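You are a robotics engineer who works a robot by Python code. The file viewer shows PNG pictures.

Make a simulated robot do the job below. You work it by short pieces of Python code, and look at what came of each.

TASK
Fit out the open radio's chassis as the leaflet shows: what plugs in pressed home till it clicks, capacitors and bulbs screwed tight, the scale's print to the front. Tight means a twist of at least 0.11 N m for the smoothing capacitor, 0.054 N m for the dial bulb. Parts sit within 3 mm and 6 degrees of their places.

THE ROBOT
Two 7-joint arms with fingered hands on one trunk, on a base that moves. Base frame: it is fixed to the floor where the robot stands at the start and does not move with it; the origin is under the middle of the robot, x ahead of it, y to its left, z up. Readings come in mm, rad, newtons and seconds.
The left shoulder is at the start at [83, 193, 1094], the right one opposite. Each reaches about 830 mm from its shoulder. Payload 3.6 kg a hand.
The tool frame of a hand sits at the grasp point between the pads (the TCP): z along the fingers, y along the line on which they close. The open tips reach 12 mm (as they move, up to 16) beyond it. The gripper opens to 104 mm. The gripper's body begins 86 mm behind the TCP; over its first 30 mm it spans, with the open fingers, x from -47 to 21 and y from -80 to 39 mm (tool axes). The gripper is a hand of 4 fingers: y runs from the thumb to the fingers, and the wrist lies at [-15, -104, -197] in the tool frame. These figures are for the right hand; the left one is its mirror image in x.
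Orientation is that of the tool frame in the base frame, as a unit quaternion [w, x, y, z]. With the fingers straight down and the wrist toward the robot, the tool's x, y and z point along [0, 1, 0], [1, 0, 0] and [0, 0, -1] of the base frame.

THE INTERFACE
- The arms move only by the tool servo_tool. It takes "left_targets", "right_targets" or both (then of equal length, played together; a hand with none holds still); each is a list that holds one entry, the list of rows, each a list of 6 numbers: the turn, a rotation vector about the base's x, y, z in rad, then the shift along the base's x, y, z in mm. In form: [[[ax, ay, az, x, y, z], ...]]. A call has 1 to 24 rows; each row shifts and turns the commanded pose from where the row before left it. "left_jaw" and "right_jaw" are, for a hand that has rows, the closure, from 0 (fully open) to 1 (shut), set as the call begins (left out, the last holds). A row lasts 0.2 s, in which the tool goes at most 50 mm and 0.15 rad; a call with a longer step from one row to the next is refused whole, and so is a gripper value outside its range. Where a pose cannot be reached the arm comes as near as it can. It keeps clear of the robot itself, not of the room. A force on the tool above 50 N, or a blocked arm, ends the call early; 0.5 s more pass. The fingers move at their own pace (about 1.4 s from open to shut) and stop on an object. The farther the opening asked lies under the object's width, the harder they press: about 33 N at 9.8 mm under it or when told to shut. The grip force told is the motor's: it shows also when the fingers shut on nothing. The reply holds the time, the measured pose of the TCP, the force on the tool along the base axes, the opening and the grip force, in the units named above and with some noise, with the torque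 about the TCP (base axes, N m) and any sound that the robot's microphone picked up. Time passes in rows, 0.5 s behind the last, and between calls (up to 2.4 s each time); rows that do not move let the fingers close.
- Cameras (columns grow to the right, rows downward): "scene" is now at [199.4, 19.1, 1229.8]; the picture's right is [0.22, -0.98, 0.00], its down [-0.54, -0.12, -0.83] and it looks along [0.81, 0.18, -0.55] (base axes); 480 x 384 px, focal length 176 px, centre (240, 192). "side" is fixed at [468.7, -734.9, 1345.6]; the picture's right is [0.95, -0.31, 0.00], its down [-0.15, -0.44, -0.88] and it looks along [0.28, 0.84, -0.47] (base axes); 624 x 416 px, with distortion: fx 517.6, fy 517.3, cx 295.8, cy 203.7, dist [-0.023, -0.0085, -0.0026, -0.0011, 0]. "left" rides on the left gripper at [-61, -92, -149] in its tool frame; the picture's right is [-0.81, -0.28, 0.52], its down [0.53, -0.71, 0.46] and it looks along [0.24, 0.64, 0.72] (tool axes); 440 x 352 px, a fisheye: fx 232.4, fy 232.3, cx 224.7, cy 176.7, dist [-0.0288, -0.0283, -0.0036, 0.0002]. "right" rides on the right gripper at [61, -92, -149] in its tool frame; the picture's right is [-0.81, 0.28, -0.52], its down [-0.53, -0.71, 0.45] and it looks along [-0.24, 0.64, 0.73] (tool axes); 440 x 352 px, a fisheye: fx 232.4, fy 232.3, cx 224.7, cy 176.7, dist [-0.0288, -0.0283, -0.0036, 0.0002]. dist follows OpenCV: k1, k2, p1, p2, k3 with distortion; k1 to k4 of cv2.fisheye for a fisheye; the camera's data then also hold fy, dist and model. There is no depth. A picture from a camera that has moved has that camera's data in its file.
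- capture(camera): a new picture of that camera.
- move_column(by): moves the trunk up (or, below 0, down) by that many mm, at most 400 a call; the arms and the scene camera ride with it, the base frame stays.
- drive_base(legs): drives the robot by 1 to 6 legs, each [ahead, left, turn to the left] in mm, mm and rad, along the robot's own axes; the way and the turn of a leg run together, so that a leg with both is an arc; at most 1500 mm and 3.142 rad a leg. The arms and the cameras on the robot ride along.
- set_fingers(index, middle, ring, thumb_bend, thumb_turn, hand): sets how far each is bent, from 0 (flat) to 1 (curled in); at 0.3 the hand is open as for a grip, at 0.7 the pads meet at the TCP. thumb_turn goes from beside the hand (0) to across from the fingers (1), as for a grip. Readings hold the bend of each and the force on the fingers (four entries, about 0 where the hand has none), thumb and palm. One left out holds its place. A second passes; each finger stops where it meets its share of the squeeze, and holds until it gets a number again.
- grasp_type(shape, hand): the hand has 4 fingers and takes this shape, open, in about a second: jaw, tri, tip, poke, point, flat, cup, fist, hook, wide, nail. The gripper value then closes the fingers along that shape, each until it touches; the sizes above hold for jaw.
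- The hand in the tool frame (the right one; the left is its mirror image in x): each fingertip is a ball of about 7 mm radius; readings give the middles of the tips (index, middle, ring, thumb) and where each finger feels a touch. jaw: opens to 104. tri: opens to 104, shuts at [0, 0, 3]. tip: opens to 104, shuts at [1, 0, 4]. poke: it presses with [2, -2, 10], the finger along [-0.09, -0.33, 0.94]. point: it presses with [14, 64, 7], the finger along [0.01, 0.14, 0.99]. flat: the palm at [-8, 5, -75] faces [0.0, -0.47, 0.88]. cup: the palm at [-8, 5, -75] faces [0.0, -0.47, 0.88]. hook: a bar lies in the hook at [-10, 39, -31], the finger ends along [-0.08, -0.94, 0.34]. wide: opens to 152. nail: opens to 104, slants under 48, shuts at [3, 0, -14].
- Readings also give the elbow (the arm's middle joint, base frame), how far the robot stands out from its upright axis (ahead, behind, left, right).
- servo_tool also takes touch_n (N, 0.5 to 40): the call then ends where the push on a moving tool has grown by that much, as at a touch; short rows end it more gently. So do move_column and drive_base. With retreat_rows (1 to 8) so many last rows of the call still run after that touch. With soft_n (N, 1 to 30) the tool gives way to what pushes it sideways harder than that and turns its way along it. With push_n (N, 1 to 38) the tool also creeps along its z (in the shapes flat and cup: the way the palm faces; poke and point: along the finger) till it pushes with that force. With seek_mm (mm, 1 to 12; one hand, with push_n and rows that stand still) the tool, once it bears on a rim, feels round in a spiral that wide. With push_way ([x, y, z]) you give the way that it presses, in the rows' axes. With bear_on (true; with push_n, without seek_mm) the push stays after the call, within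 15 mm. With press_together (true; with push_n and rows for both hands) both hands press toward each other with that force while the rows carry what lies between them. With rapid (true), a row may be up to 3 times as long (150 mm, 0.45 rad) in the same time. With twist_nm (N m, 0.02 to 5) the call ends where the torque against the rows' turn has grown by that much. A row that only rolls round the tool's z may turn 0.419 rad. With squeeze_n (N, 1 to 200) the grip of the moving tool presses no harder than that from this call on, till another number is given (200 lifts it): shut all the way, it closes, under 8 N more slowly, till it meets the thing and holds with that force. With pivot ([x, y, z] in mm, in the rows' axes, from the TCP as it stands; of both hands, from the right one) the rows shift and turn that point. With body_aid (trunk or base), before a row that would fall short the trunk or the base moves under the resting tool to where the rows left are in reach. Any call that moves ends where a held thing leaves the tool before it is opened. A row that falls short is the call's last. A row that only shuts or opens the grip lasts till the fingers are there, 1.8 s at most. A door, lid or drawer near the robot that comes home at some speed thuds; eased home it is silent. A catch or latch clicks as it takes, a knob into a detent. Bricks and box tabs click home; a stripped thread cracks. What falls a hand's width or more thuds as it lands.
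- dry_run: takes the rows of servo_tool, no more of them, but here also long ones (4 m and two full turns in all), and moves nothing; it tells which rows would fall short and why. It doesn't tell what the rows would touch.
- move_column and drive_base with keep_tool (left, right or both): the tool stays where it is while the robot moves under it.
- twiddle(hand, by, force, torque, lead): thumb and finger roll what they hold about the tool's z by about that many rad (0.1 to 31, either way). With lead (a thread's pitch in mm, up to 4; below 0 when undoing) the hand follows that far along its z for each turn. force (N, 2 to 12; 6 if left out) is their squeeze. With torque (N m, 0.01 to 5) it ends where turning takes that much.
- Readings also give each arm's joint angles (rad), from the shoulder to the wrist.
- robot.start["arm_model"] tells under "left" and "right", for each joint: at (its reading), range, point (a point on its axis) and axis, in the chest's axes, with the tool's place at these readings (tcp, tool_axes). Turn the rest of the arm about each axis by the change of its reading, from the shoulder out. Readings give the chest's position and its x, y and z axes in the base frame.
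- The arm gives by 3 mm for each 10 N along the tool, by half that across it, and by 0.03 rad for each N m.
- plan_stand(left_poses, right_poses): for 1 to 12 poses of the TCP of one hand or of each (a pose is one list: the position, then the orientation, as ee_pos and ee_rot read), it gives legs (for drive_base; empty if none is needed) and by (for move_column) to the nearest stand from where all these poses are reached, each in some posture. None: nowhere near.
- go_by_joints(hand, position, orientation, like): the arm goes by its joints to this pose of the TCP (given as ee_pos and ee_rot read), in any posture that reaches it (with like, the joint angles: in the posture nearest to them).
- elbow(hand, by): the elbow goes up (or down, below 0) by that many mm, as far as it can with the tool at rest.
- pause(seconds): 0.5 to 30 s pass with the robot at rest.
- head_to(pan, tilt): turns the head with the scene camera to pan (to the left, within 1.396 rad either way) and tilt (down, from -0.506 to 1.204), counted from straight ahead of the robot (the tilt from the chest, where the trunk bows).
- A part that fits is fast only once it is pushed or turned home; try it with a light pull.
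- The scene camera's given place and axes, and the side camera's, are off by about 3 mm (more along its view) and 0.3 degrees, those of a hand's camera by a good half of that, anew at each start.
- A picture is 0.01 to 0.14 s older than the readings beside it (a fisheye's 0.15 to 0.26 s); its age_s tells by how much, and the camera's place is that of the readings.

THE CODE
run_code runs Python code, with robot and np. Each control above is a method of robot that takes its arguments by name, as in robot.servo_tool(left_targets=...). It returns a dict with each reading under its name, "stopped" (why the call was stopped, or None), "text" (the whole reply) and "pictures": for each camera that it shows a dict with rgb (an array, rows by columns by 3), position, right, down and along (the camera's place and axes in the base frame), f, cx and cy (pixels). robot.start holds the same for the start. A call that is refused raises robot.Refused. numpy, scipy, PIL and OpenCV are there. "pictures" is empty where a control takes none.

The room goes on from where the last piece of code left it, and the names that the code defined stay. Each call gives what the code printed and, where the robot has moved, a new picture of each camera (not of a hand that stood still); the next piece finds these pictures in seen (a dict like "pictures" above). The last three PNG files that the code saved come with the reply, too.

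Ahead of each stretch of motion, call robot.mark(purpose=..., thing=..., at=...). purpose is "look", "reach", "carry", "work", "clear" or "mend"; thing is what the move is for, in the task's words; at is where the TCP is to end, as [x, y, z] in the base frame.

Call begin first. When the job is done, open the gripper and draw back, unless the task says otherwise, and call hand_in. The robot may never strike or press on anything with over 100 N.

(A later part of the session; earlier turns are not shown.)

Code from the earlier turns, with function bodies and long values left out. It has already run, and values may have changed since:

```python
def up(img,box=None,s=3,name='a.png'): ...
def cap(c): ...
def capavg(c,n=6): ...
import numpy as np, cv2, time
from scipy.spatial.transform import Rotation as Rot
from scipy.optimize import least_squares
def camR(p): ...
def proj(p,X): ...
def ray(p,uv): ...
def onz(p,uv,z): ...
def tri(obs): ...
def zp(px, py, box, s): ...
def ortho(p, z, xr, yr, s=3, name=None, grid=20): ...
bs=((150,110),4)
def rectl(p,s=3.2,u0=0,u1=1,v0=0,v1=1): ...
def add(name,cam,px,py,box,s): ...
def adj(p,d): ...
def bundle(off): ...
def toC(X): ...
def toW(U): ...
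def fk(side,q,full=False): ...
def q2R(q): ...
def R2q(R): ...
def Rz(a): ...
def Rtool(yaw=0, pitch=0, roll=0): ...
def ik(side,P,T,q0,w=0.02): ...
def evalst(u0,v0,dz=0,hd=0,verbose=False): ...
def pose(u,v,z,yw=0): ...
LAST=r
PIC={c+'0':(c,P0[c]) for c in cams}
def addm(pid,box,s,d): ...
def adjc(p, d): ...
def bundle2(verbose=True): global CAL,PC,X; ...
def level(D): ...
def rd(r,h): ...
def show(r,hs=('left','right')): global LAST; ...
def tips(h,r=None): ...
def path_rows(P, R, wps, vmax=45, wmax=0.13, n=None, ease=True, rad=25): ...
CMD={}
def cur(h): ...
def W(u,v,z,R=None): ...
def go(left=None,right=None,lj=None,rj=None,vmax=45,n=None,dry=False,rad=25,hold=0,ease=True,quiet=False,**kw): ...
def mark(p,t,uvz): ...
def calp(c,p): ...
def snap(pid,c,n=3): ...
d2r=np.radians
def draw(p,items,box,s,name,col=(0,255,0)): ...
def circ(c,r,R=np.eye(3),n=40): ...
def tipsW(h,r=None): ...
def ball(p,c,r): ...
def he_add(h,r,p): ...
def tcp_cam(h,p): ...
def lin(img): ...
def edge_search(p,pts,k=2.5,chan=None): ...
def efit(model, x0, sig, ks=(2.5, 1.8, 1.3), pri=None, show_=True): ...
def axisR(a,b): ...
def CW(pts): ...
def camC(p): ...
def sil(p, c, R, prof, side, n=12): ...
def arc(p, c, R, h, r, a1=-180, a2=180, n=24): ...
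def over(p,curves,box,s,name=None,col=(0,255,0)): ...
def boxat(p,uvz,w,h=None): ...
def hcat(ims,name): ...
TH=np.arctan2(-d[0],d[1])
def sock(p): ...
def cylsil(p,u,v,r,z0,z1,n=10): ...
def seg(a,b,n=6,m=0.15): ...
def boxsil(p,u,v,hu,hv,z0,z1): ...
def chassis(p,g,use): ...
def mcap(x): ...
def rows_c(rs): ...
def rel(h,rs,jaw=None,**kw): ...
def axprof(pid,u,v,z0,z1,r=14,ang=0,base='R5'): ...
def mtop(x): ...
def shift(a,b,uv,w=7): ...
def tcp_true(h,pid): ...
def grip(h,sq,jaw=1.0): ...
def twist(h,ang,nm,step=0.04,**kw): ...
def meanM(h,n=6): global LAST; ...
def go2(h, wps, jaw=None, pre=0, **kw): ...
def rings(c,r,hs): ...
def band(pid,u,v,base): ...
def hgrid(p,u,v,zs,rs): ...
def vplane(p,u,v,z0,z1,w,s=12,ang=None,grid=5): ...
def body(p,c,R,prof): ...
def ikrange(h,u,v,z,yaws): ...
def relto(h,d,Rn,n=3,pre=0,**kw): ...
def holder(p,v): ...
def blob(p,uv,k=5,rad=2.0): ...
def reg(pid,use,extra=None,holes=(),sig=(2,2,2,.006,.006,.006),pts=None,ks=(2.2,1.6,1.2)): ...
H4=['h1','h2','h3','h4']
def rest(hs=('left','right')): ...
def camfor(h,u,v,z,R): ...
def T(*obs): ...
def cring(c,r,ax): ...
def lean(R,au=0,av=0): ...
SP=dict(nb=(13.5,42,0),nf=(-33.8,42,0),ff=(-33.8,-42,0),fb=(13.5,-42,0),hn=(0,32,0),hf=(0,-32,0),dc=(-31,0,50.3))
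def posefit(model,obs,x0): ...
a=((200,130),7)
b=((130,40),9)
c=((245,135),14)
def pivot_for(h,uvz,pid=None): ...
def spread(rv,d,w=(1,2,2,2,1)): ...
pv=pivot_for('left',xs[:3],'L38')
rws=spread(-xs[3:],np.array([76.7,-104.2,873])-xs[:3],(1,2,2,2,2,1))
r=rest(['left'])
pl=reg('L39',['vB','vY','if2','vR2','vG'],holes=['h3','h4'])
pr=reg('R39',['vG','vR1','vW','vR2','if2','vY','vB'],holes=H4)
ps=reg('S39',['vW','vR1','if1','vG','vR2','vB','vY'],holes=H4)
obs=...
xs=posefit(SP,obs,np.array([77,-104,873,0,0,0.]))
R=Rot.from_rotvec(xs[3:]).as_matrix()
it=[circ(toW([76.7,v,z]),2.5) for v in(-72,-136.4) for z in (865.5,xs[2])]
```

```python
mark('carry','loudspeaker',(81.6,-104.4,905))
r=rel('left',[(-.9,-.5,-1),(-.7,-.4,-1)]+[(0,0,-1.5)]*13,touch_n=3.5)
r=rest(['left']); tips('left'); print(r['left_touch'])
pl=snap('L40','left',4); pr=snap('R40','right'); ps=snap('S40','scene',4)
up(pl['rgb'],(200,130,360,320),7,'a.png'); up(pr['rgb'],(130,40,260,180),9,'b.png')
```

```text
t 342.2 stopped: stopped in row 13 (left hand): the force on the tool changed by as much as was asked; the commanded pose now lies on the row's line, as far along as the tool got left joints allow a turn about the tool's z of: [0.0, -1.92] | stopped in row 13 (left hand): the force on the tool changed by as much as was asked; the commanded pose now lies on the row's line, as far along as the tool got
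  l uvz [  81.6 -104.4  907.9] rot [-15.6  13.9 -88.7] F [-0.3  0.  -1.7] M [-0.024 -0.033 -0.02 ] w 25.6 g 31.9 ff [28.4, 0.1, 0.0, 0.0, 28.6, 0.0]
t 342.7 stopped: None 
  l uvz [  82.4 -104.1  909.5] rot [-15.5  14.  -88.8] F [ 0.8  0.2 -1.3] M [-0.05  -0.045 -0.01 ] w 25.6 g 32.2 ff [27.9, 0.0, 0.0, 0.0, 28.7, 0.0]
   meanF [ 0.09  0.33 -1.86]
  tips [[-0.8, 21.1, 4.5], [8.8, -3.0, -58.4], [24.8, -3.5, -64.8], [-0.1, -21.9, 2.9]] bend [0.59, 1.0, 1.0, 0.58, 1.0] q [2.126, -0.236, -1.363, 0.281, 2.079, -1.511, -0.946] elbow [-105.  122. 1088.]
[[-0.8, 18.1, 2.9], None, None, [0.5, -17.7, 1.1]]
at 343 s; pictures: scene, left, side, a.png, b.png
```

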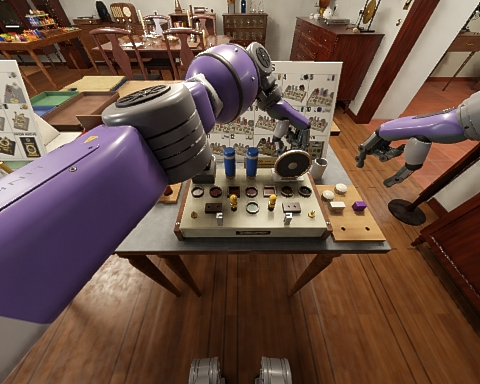

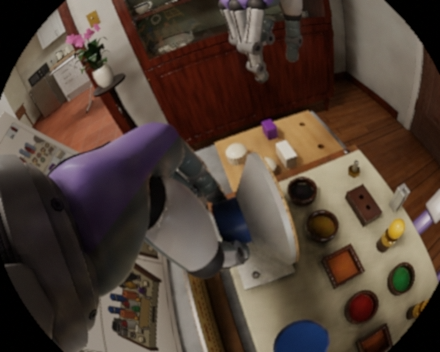

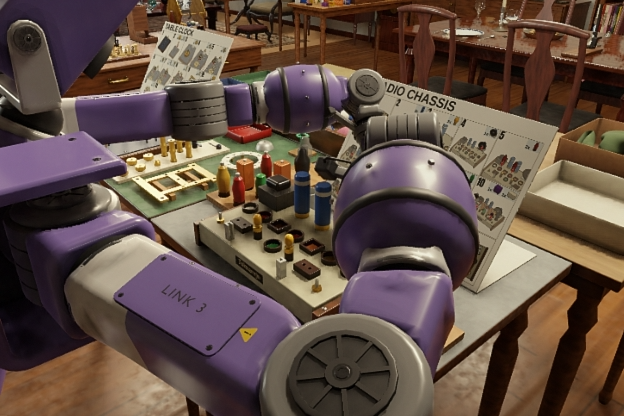

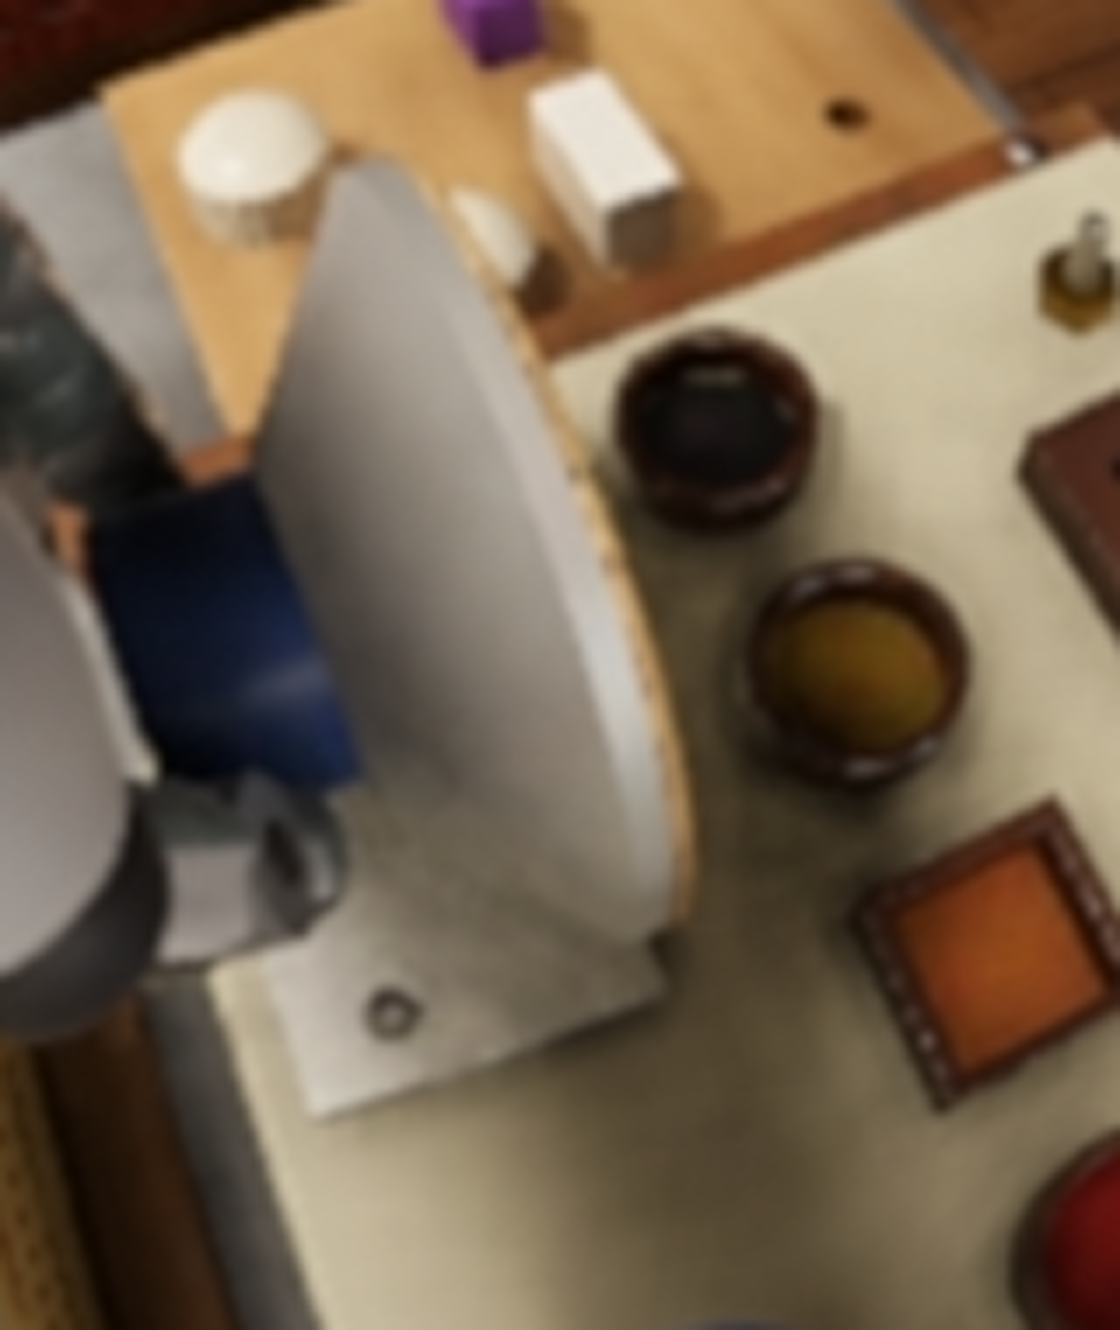

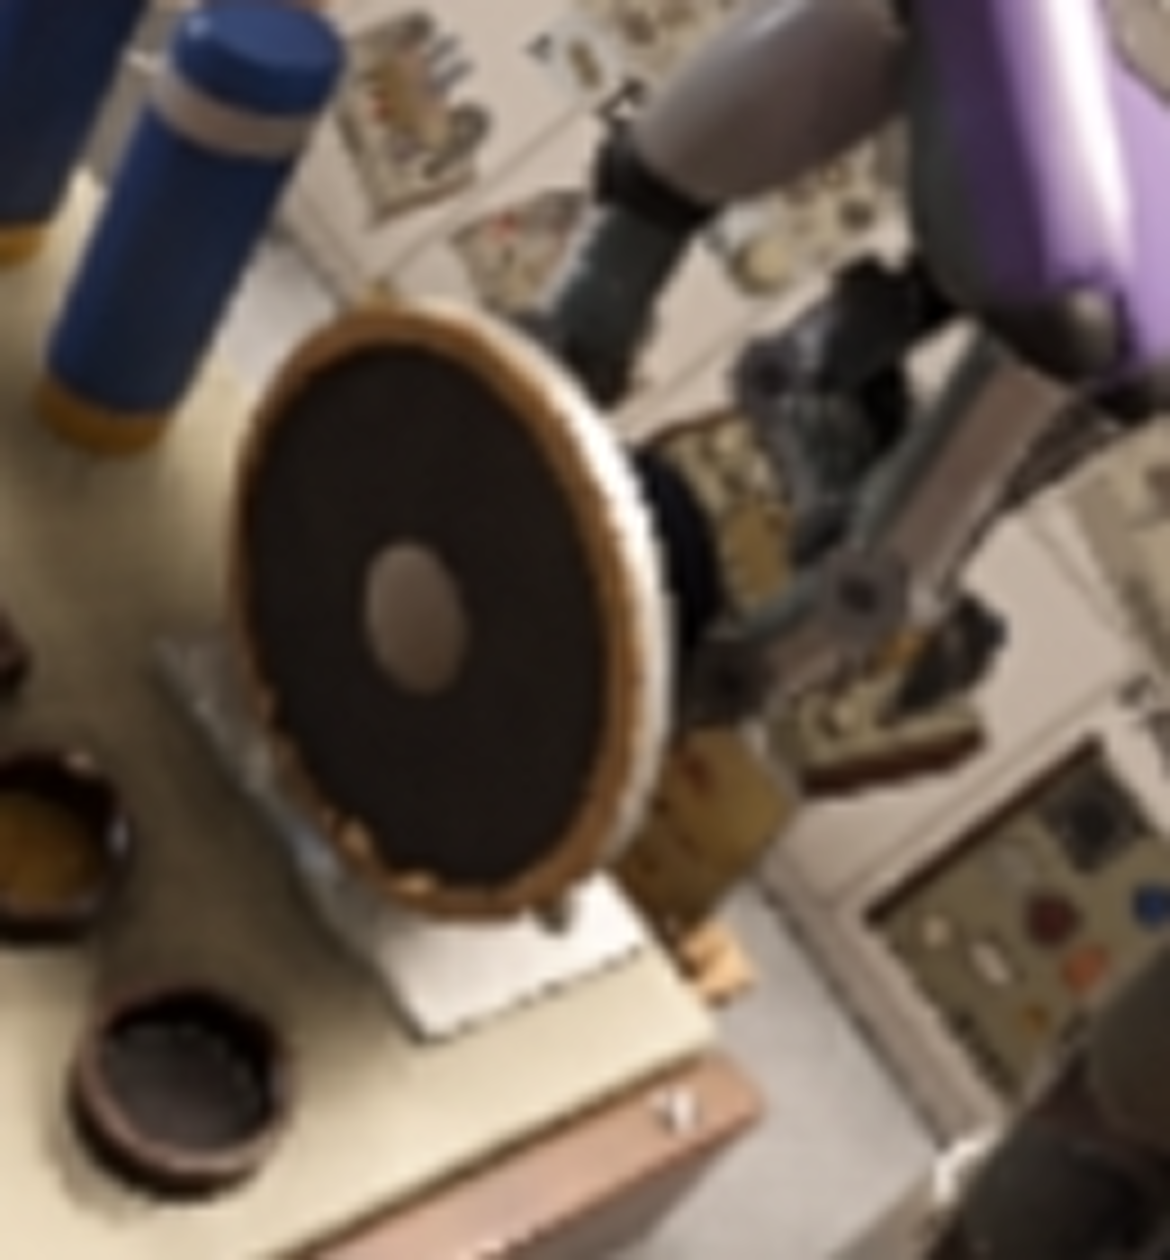

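```python
mark('work','loudspeaker',(82,-104,905))
r=rel('left',[(0,0,0)]*5,push_n=12,push_way=[0,0,-1]); tips('left')
print([l for l in r['text'].split('\n') if 'sound' in l or 'click' in l])
pr=snap('R41','right'); pl=snap('L41','left')
hcat([over(PC[k],[],(140,100,220,165),9) for k in('R40','R41')],'a.png')
```

```text
t 344.1 stopped: None left joints allow a turn about the tool's z of: [0.0, -1.92]
  l uvz [  82.1 -103.1  905.1] rot [-15.8  13.7 -88.5] F [3.7 0.5 5.7] M [-0.006  0.013 -0.01 ] w 25.3 g 32.4 ff [26.8, 0.1, 0.0, 0.0, 26.4, 0.0]
   meanF [ 2.8  -0.08  4.15]
  tips [[0.0, 21.3, 3.0], [8.8, -3.0, -58.4], [24.8, -3.5, -64.8], [0.0, -20.9, 2.2]] bend [0.59, 1.0, 1.0, 0.58, 1.0] q [2.112, -0.22, -1.36, 0.311, 2.073, -1.494, -0.939] elbow [-106.  126. 1079.]
[]
at 344 s; pictures: scene, left, side, a.png
```

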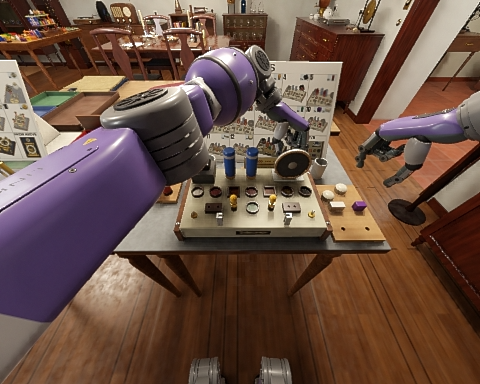

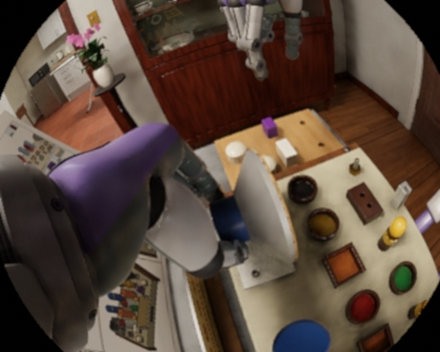

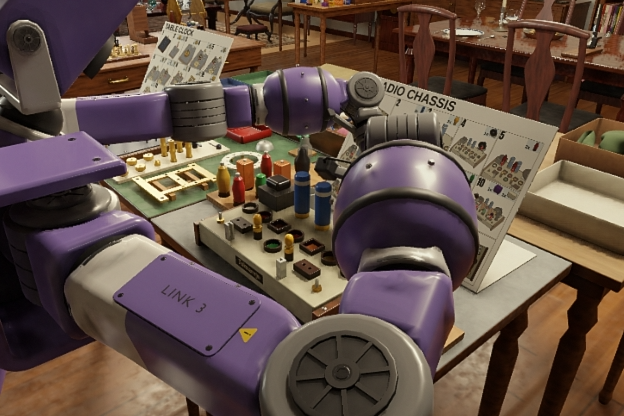

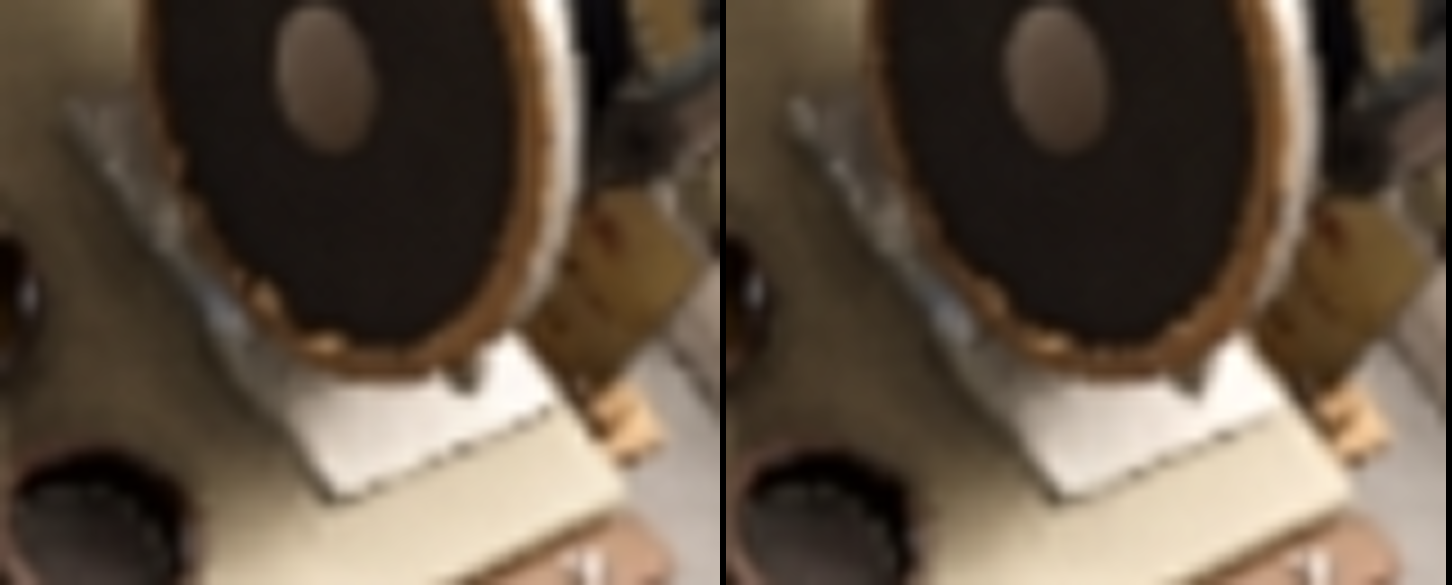

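```python
r=rel('left',[(0,0,0)]*12,push_n=15,push_way=[0,0,-1]); tips('left')
pr=snap('R42','right'); pl=snap('L42','left')
hcat([over(PC[k],[],(140,100,220,165),9) for k in('R41','R42')],'a.png')
print(r['text'])
```

```text
t 346.7 stopped: None left joints allow a turn about the tool's z of: [0.0, 0.0]
  l uvz [  84.2 -103.2  886.5] rot [-16.   13.3 -88.4] F [ 7.5 -0.1 11. ] M [-0.197  0.1    0.02 ] w 21.4 g 32.5 ff [28.1, 0.1, 0.0, 0.1, 28.3, 0.0]
   meanF [ 4.16 -0.07  5.12]
  tips [[-0.8, 13.1, 2.5], [8.8, -3.0, -58.4], [24.8, -3.5, -64.8], [0.8, -13.7, 1.7]] bend [0.68, 1.0, 1.0, 0.62, 1.0] q [2.087, -0.257, -1.351, 0.223, 2.063, -1.492, -1.002] elbow [-110.  112. 1078.]
clock: 346.7
left_ee_pos: [831.4, -48.1, 886.5]
left_ee_rot: [0.045, 0.968, 0.191, -0.157]
left_ft_force: [7.0, 2.7, 11.0]
left_mean force: [3.89, 1.47, 5.12]
left_moment: [-0.22, 0.02, 0.02]
left_width: 21.4
left_grasp_force: 32.5
left_shape: tip
left_bend: [0.68, 1.0, 1.0, 0.62, 1.0]
left_finger forces: [28.1, 0.1, 0.0, 0.1, 28.3, 0.0]
left_fingertips: [[-0.8, 13.1, 2.5], [8.8, -3.0, -58.4], [24.8, -3.5, -64.8], [0.8, -13.7, 1.7]]
left_touch: [[-1.1, 9.2, 1.9], -, -, [-0.2, -10.8, -4.3]]
left_joint angles: [2.087, -0.257, -1.351, 0.223, 2.063, -1.492, -1.002]
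left_elbow: [571.5, 80.2, 1078.0]
right_ee_pos: [776.6, -222.5, 955.8]
right_ee_rot: [0.0, 0.346, 0.938, 0.001]
right_ft_force: [-0.3, -0.5, 1.0]
right_mean force: [0.08, 0.06, 0.12]
right_moment: [-0.05, 0.02, 0.03]
right_width: 47.0
right_grasp_force: 0.1
right_shape: tip
right_bend: [0.51, 0.93, 0.95, 0.51, 1.0]
right_finger forces: [0.1, 0.1, 0.0, 0.1, 0.1, 0.0]
right_fingertips: [[0.1, 31.4, 4.1], [-9.2, -4.6, -48.0], [-24.5, -7.4, -55.8], [-0.3, -31.5, 1.9]]
right_joint angles: [2.136, 1.475, -1.321, 2.178, -1.585, 1.133, -2.899]
right_elbow: [564.4, -550.0, 1092.5]
left joints allow a turn about the tool's z of: [0.0, 0.0]
trunk travel left (down, up): [-319.0, 218.0]
robot x, y, heading: [250.9, -132.9, 0.368]
stands out: [700.0, 281.0, 260.0, 567.0]
chest position: [312.7, -108.6, 1099.0]
chest axes: [[0.7785, 0.3039, -0.5491], [-0.3638, 0.9315, -0.0002], [0.5114, 0.1999, 0.8357]]
head pan, tilt: [0.0, 0.85]
at 347 s; pictures: scene, left, side, a.png
```

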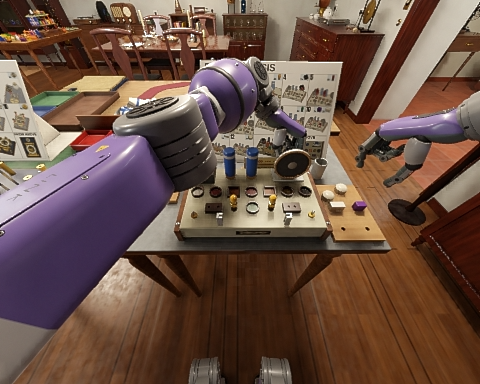

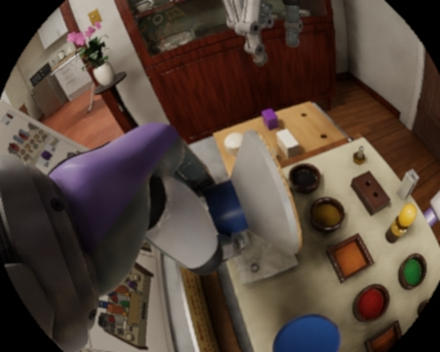

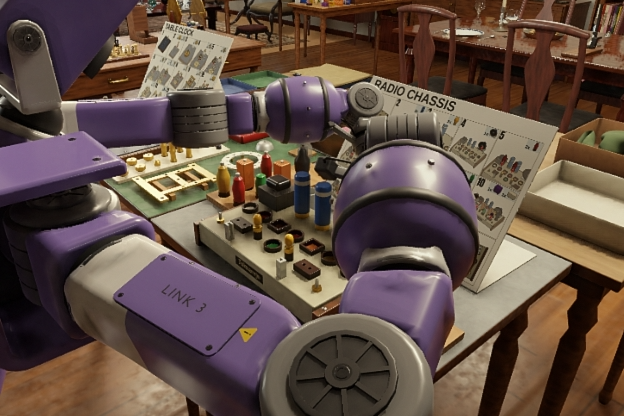

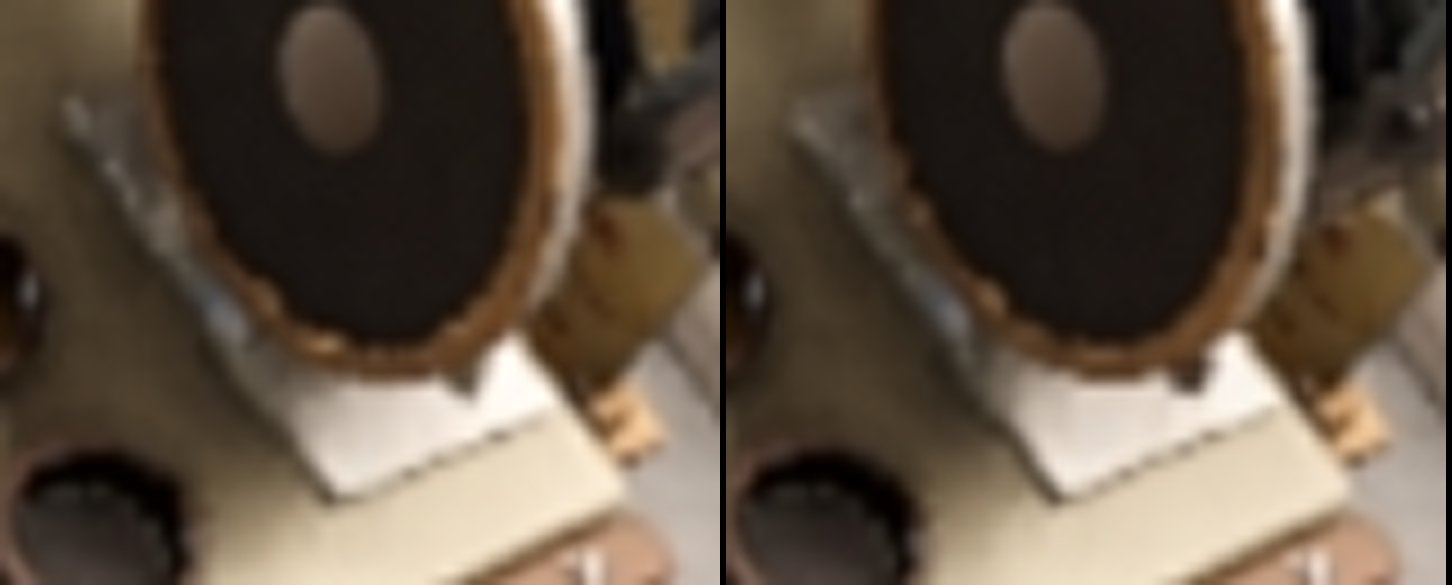

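```python
r=rest(['left']); pl=snap('L42','left',4); pr=snap('R42','right',4); ps=snap('S42','scene',4)
pl=reg('L42',['vB','vY','if2','vR2','vG'],holes=['h3','h4']); pr=reg('R42',['vG','vR1','vW','vR2','if2','vY','vB'],holes=H4); ps=reg('S42',['vW','vR1','if1','vG','vR2','vB','vY'],holes=H4)
def plate(z): return [CW([[76.7+b_,-104.2+a_,z] for b_,a_ in((13.5,42),(-33.8,42),(-33.8,-42),(13.5,-42),(13.5,42))])]
it=[(plate(857)[0],(0,255,0)),(plate(860)[0],(255,0,0)),(CW([[100,-165,853.5],[100,0,853.5]]),(0,200,255)),(CW([[100,-165,853.5],[-100,-165,853.5]]),(0,200,255))]
draw(pr,it,(140,100,225,170),16,'a.png'); draw(pl,it,(215,230,315,300),14,'b.png');
```

```text
t 347.2 stopped: None 
  l uvz [  84.2 -103.2  886.3] rot [-16.   13.5 -88.4] F [ 6.9  1.1 11.2] M [-0.201  0.09   0.02 ] w 21.4 g 31.9 ff [28.1, 0.1, 0.0, 0.1, 28.4, 0.0]
   meanF [ 7.3  -0.22 11.25]
reg L42 [-1.25  1.1   1.03 -0.48  0.21  0.34] holes [-0.1 -0.5 -0.1 -0.8]
reg R42 [ 0.58  2.92  1.82 -0.34  0.14 -0.19] holes [ 0.   0.3  0.1  0.3  0.1 -0.1  0.   0.1]
reg S42 [ 0.5   0.01  0.39 -0.05  0.07 -0.1 ] holes [ 2.   2.5  0.1  0.5  4.2 -5.3  0.   0. ]
at 347 s; pictures: scene, side, a.png, b.png
```

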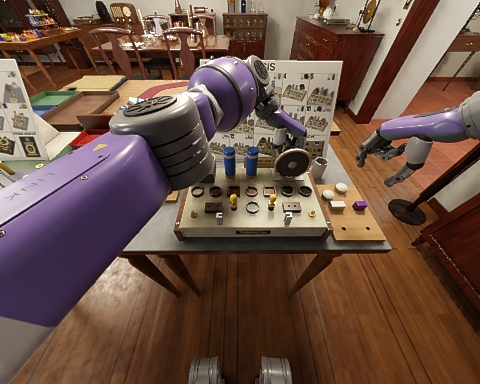

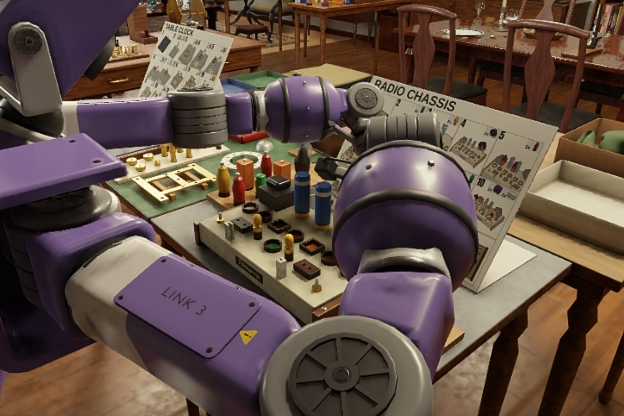

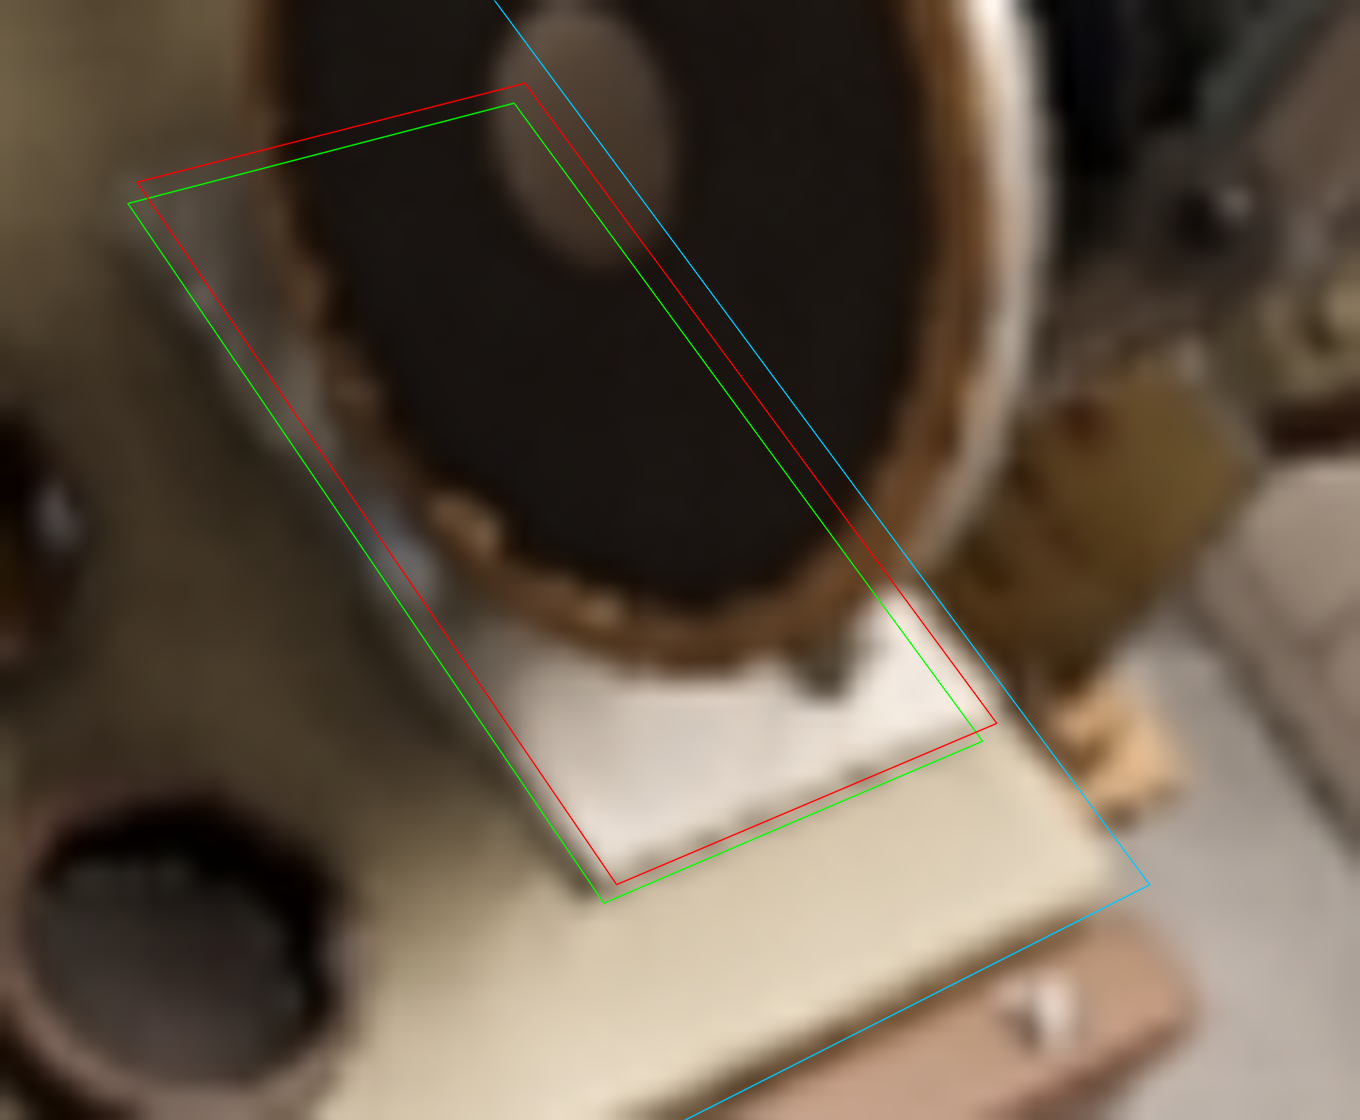

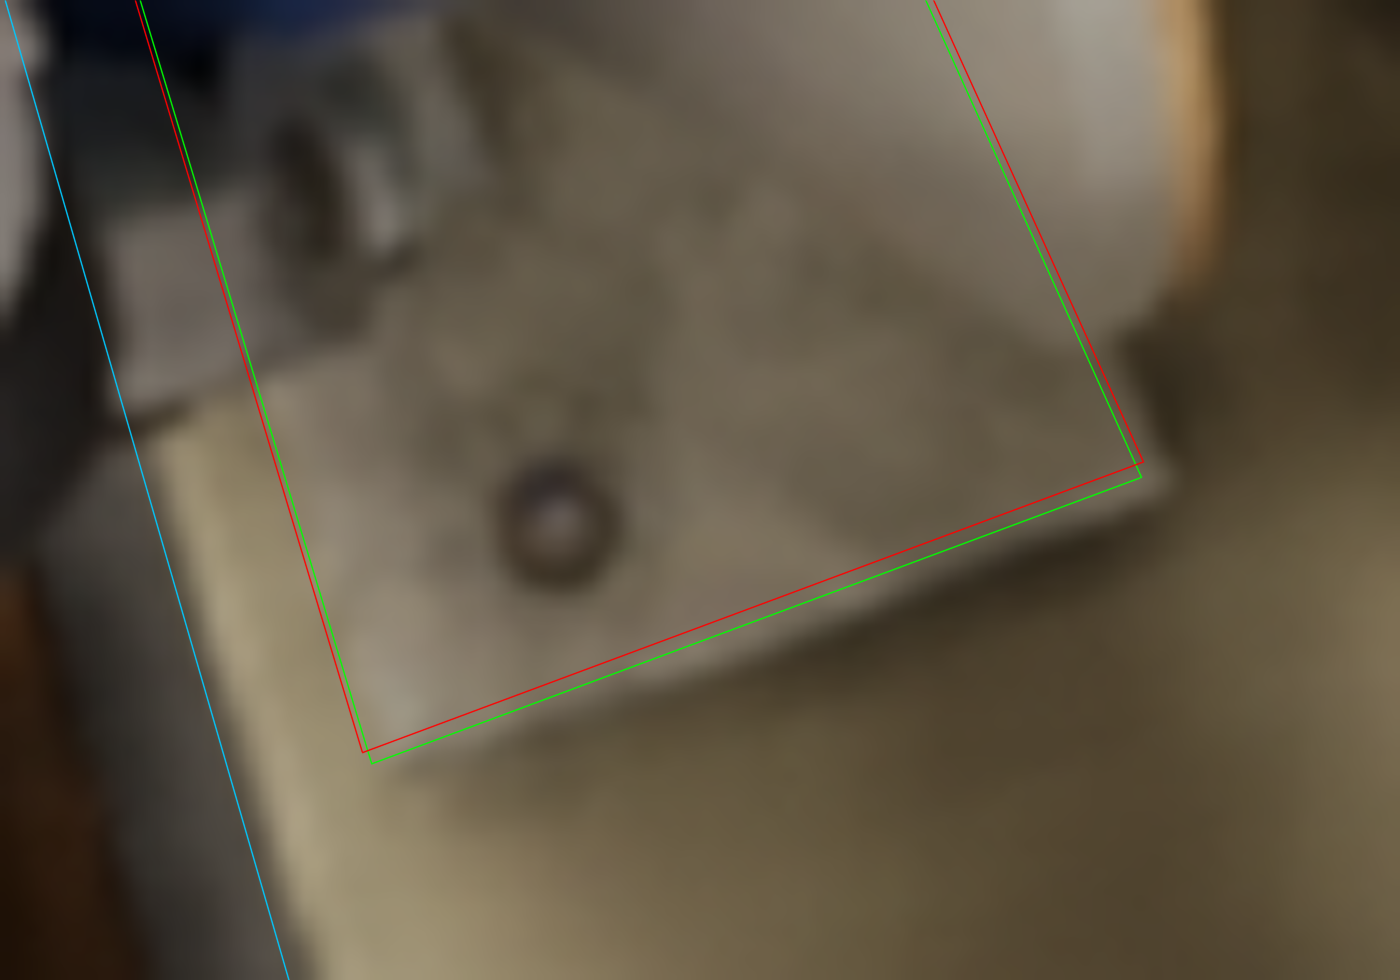

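```python
mark('work','loudspeaker',(82.5,-104,941))
r=rel('left',[(1,0,1.5),(1,0,1.5),(0,0,0)],jaw=0.48)
wp=[W(85,-103.5,925),W(83,-104,950,Rtool(d2r(-85)))]
r=go2('left',wp,vmax=22,wmax=0.1,rad=10)
r=grip('left',20)
pr=snap('R43','right'); up(pr['rgb'],(130,40,260,180),8,'a.png')
```

```text
t 348.4 stopped: None left joints allow a turn about the tool's z of: [0.0, -1.92]
  l uvz [  80.9 -103.1  882.3] rot [-15.6  13.9 -88.5] F [-0.7  0.1 -0.5] M [-0.015  0.017 -0.01 ] w 47.1 g 0.0 ff [0.0, 0.0, 0.0, 0.1, 0.0, 0.0]
t 349.2 stopped: None left hand out of reach, approached as far as the arm can: row 2 (row 2: the arm is stretched; short by 21.0 mm and 0.0 rad) | left joints allow a turn about the tool's z of: [0.0, 0.0]
  l uvz [  83.2 -103.2  893. ] rot [-15.4  13.9 -88.6] F [-0.2  0.7  0.4] M [ 0.03   0.021 -0.03 ] w 53.4 g 0.0 ff [0.0, 0.0, 0.1, 0.1, 0.1, 0.0]
t 351.9 stopped: None left joints allow a turn about the tool's z of: [0.0, 0.0]
  l uvz [  82.9 -104.5  892.7] rot [-15.7  13.8 -88.4] F [-1.4 -1.4  0.4] M [-0.076 -0.002  0.04 ] w 20.0 g 20.1 ff [20.0, 0.0, 0.0, 0.0, 18.1, 0.0]
  tips [[-1.4, 14.2, 2.8], [8.2, -2.9, -56.3], [24.8, -5.4, -63.9], [-1.2, -14.0, 2.3]] bend [0.65, 0.99, 1.0, 0.63, 1.0] q [2.119, -0.257, -1.435, 0.23, 2.149, -1.499, -0.988] elbow [-109.  117. 1077.]
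  touch [[-2.1, 13.4, -3.1], None, None, [-1.1, -14.1, -9.4]] meanF [-0.38 -0.41  0.19]
at 352 s; pictures: scene, left, side, a.png
```

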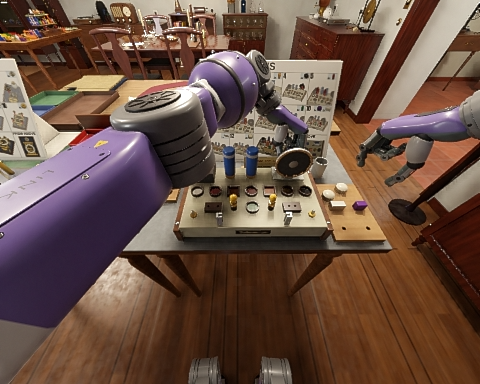

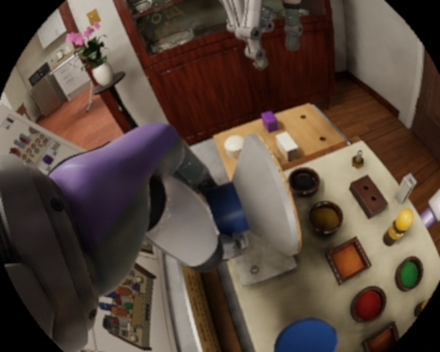

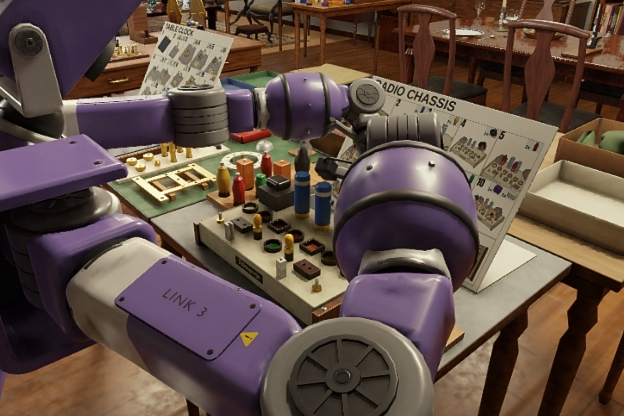

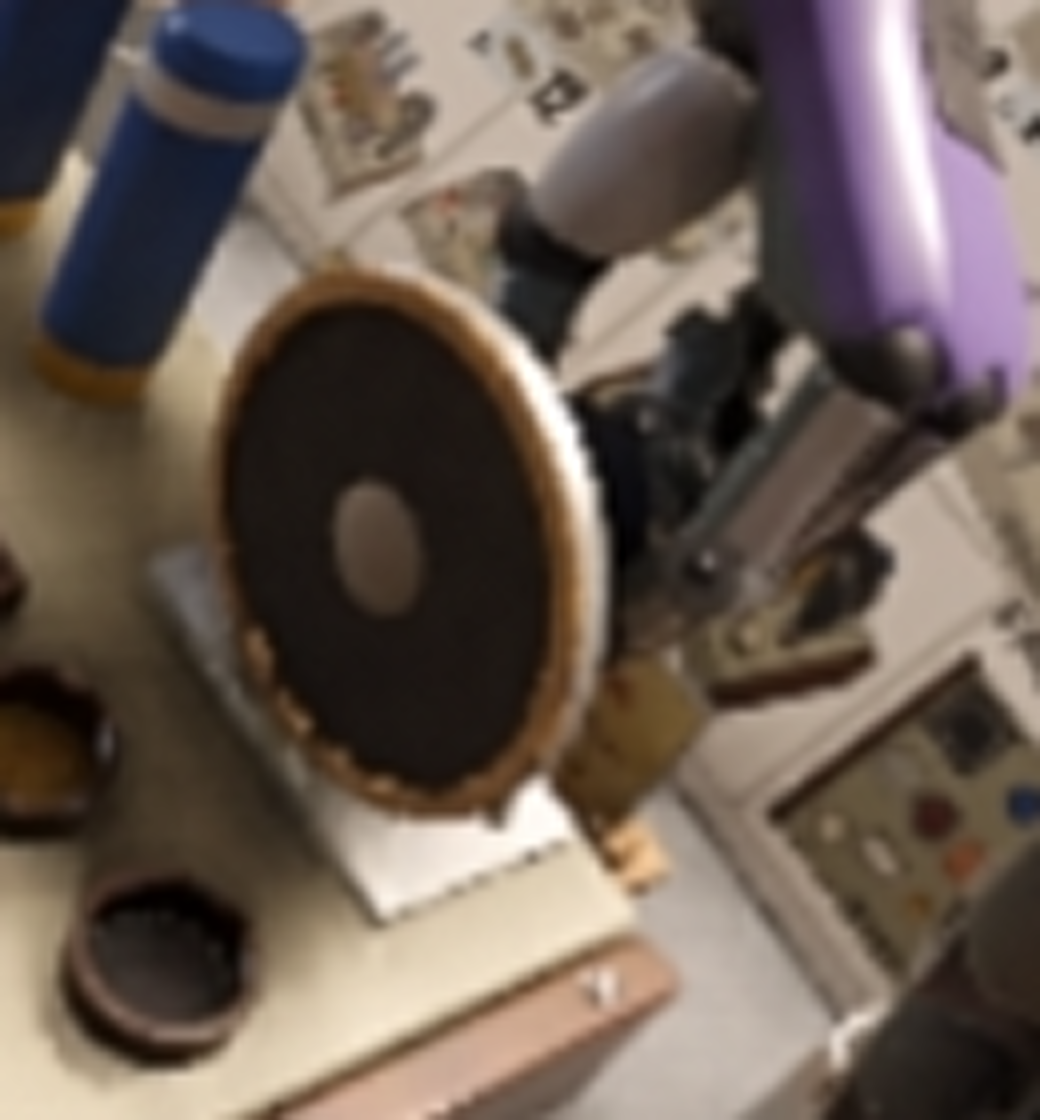

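```python
def short(r): return ('out of reach' in r['text']) or bool(r['stopped'])
CMD.pop('left',None)
wp=[W(82.5,-104.3,915,lean(Rtool(d2r(-88)),0,d2r(6))),W(82.5,-104.3,950,Rtool(d2r(-85)))]
r=go2('left',wp,vmax=20,wmax=0.09,rad=8,dry=True)
if 'every row is in reach' in r['text']:
    mark('mend','loudspeaker',(82.5,-104.3,950))
    r=go2('left',wp,vmax=20,wmax=0.09,rad=8,jaw=0.48,pre=2); tips('left')
    r=rest(['left'])
pr=snap('R44','right'); up(pr['rgb'],(130,40,260,180),8,'a.png')
```

```text
6 rows; ['every row is in reach', 'left fingertips at the last pose, as now bent (base frame): [[835.0, -62.0, 948.0], [835.0, -43.0, 1007.0], [849.0, -32.0, 1015.0], [822.0, -37.0, 949.0]]']
t 355.5 stopped: None left joints allow a turn about the tool's z of: [0.524, -2.269]
  l uvz [  82.1 -103.9  950.7] rot [ -0.1  -0.1 -84.9] F [-0.6 -0.2  0.5] M [ 0.011 -0.026 -0.01 ] w 54.3 g 0.0 ff [0.1, 0.0, 0.1, 0.1, 0.1, 0.0]
  tips [[-0.3, 34.1, 3.7], [7.6, -2.8, -47.6], [24.4, -7.2, -56.5], [0.4, -34.9, 3.4]] bend [0.49, 0.93, 0.95, 0.5, 1.0] q [2.241, 0.11, -1.494, 1.101, 1.92, -1.117, -0.536] elbow [ -92.  228. 1113.]
t 356.0 stopped: None 
  l uvz [  82.1 -103.9  950.6] rot [ -0.1  -0.1 -84.9] F [ 0.7  0.7 -0.4] M [ 0.015 -0.017  0.01 ] w 54.3 g 0.1 ff [0.0, 0.0, 0.0, 0.1, 0.0, 0.0]
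   meanF [ 0.18 -0.28  0.26]
at 356 s; pictures: scene, left, side, a.png
```

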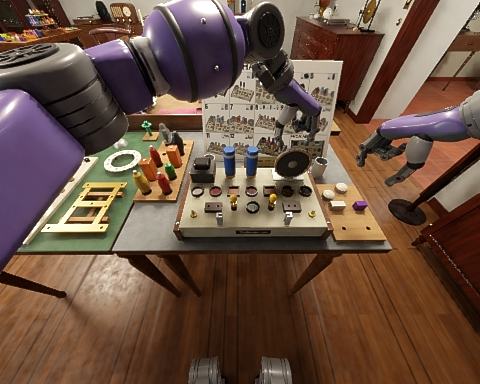

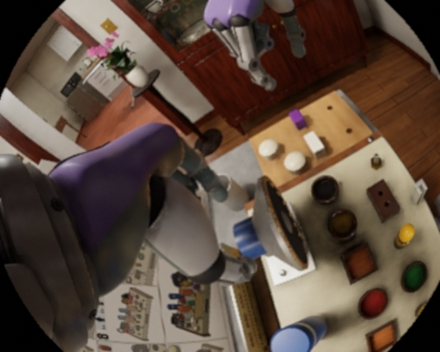

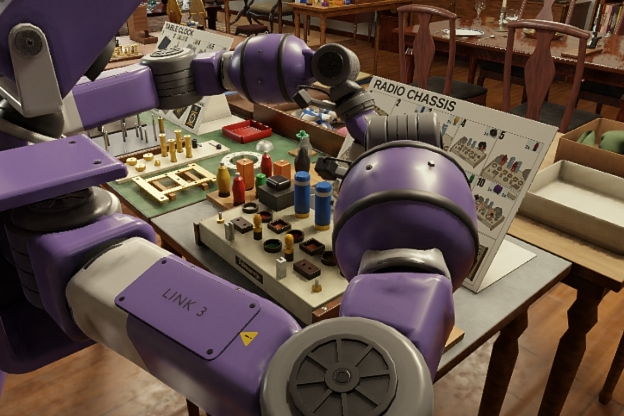

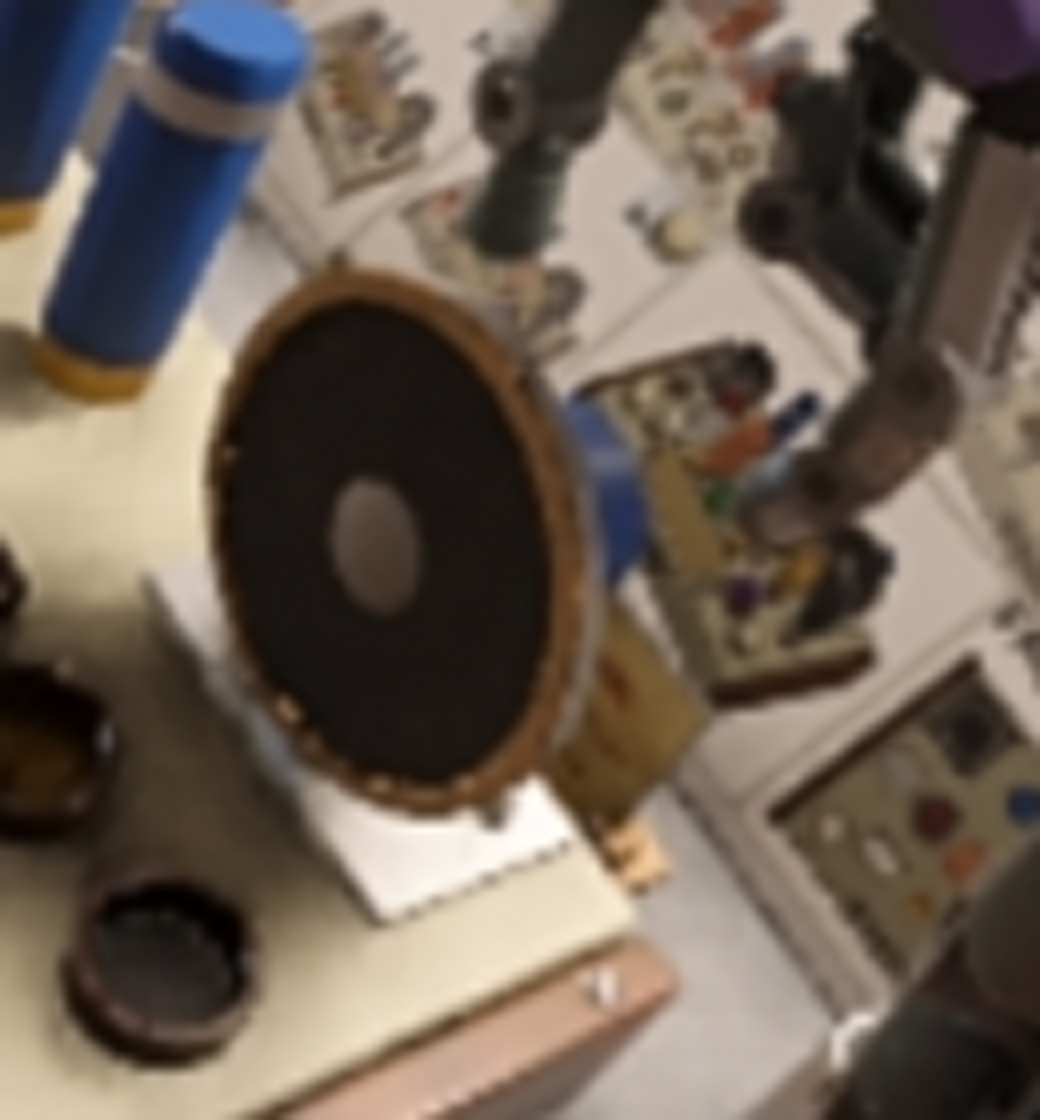

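```python
mark('work','loudspeaker',(81.5,-104.5,938))
r=rel('left',[(0,0,0)]*2+[(-.3,-.3,-1)]*2+[(0,0,-2)]*2+[(0,0,-1.3)]*16,jaw=1.0,squeeze_n=25,touch_n=20); tips('left'); print(r.get('left_touch'))
r=rest(['left'])
pr=snap('R45','right'); hcat([over(PC[k],[],(140,80,220,165),9) for k in('R44','R45')],'a.png')
for uv in ((177,108),(178,153),(190,141)): print(shift(PIC['R44'][1]['rgb'],PIC['R45'][1]['rgb'],np.array(uv,float),5))
```

```text
t 362.5 stopped: None left joints allow a turn about the tool's z of: [0.524, -2.269]
  l uvz [  81.  -105.2  929.1] rot [  0.   -0.5 -84.9] F [ 0.1 -1.1  9.2] M [-0.026 -0.011 -0.01 ] w 0.0 g 25.4 ff [4.8, 0.0, 0.0, 0.0, 13.3, 0.1]
  tips [[-5.1, -14.7, -4.3], [8.3, -1.6, -59.2], [25.7, -4.3, -66.3], [4.7, 10.0, -6.1]] bend [0.76, 1.0, 1.0, 0.78, 1.0] q [2.199, 0.117, -1.499, 1.122, 1.888, -1.08, -0.536] elbow [ -90.  232. 1100.]
[[-5.8, -9.0, -3.3], None, None, [0.7, 2.7, -7.0]]
t 363.0 stopped: None 
  l uvz [  81.1 -105.   928.7] rot [  0.   -0.5 -84.8] F [ 1.2 -0.8  9. ] M [-0.028  0.011 -0.01 ] w 0.8 g 25.0 ff [4.6, 0.0, 0.0, 0.0, 12.2, 0.0]
   meanF [ 0.66 -0.88  9.97]
[ 0.03 -0.25]
[-0.22 -0.33]
[ 0.23 -0.19]
at 363 s; pictures: scene, left, side, a.png
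```

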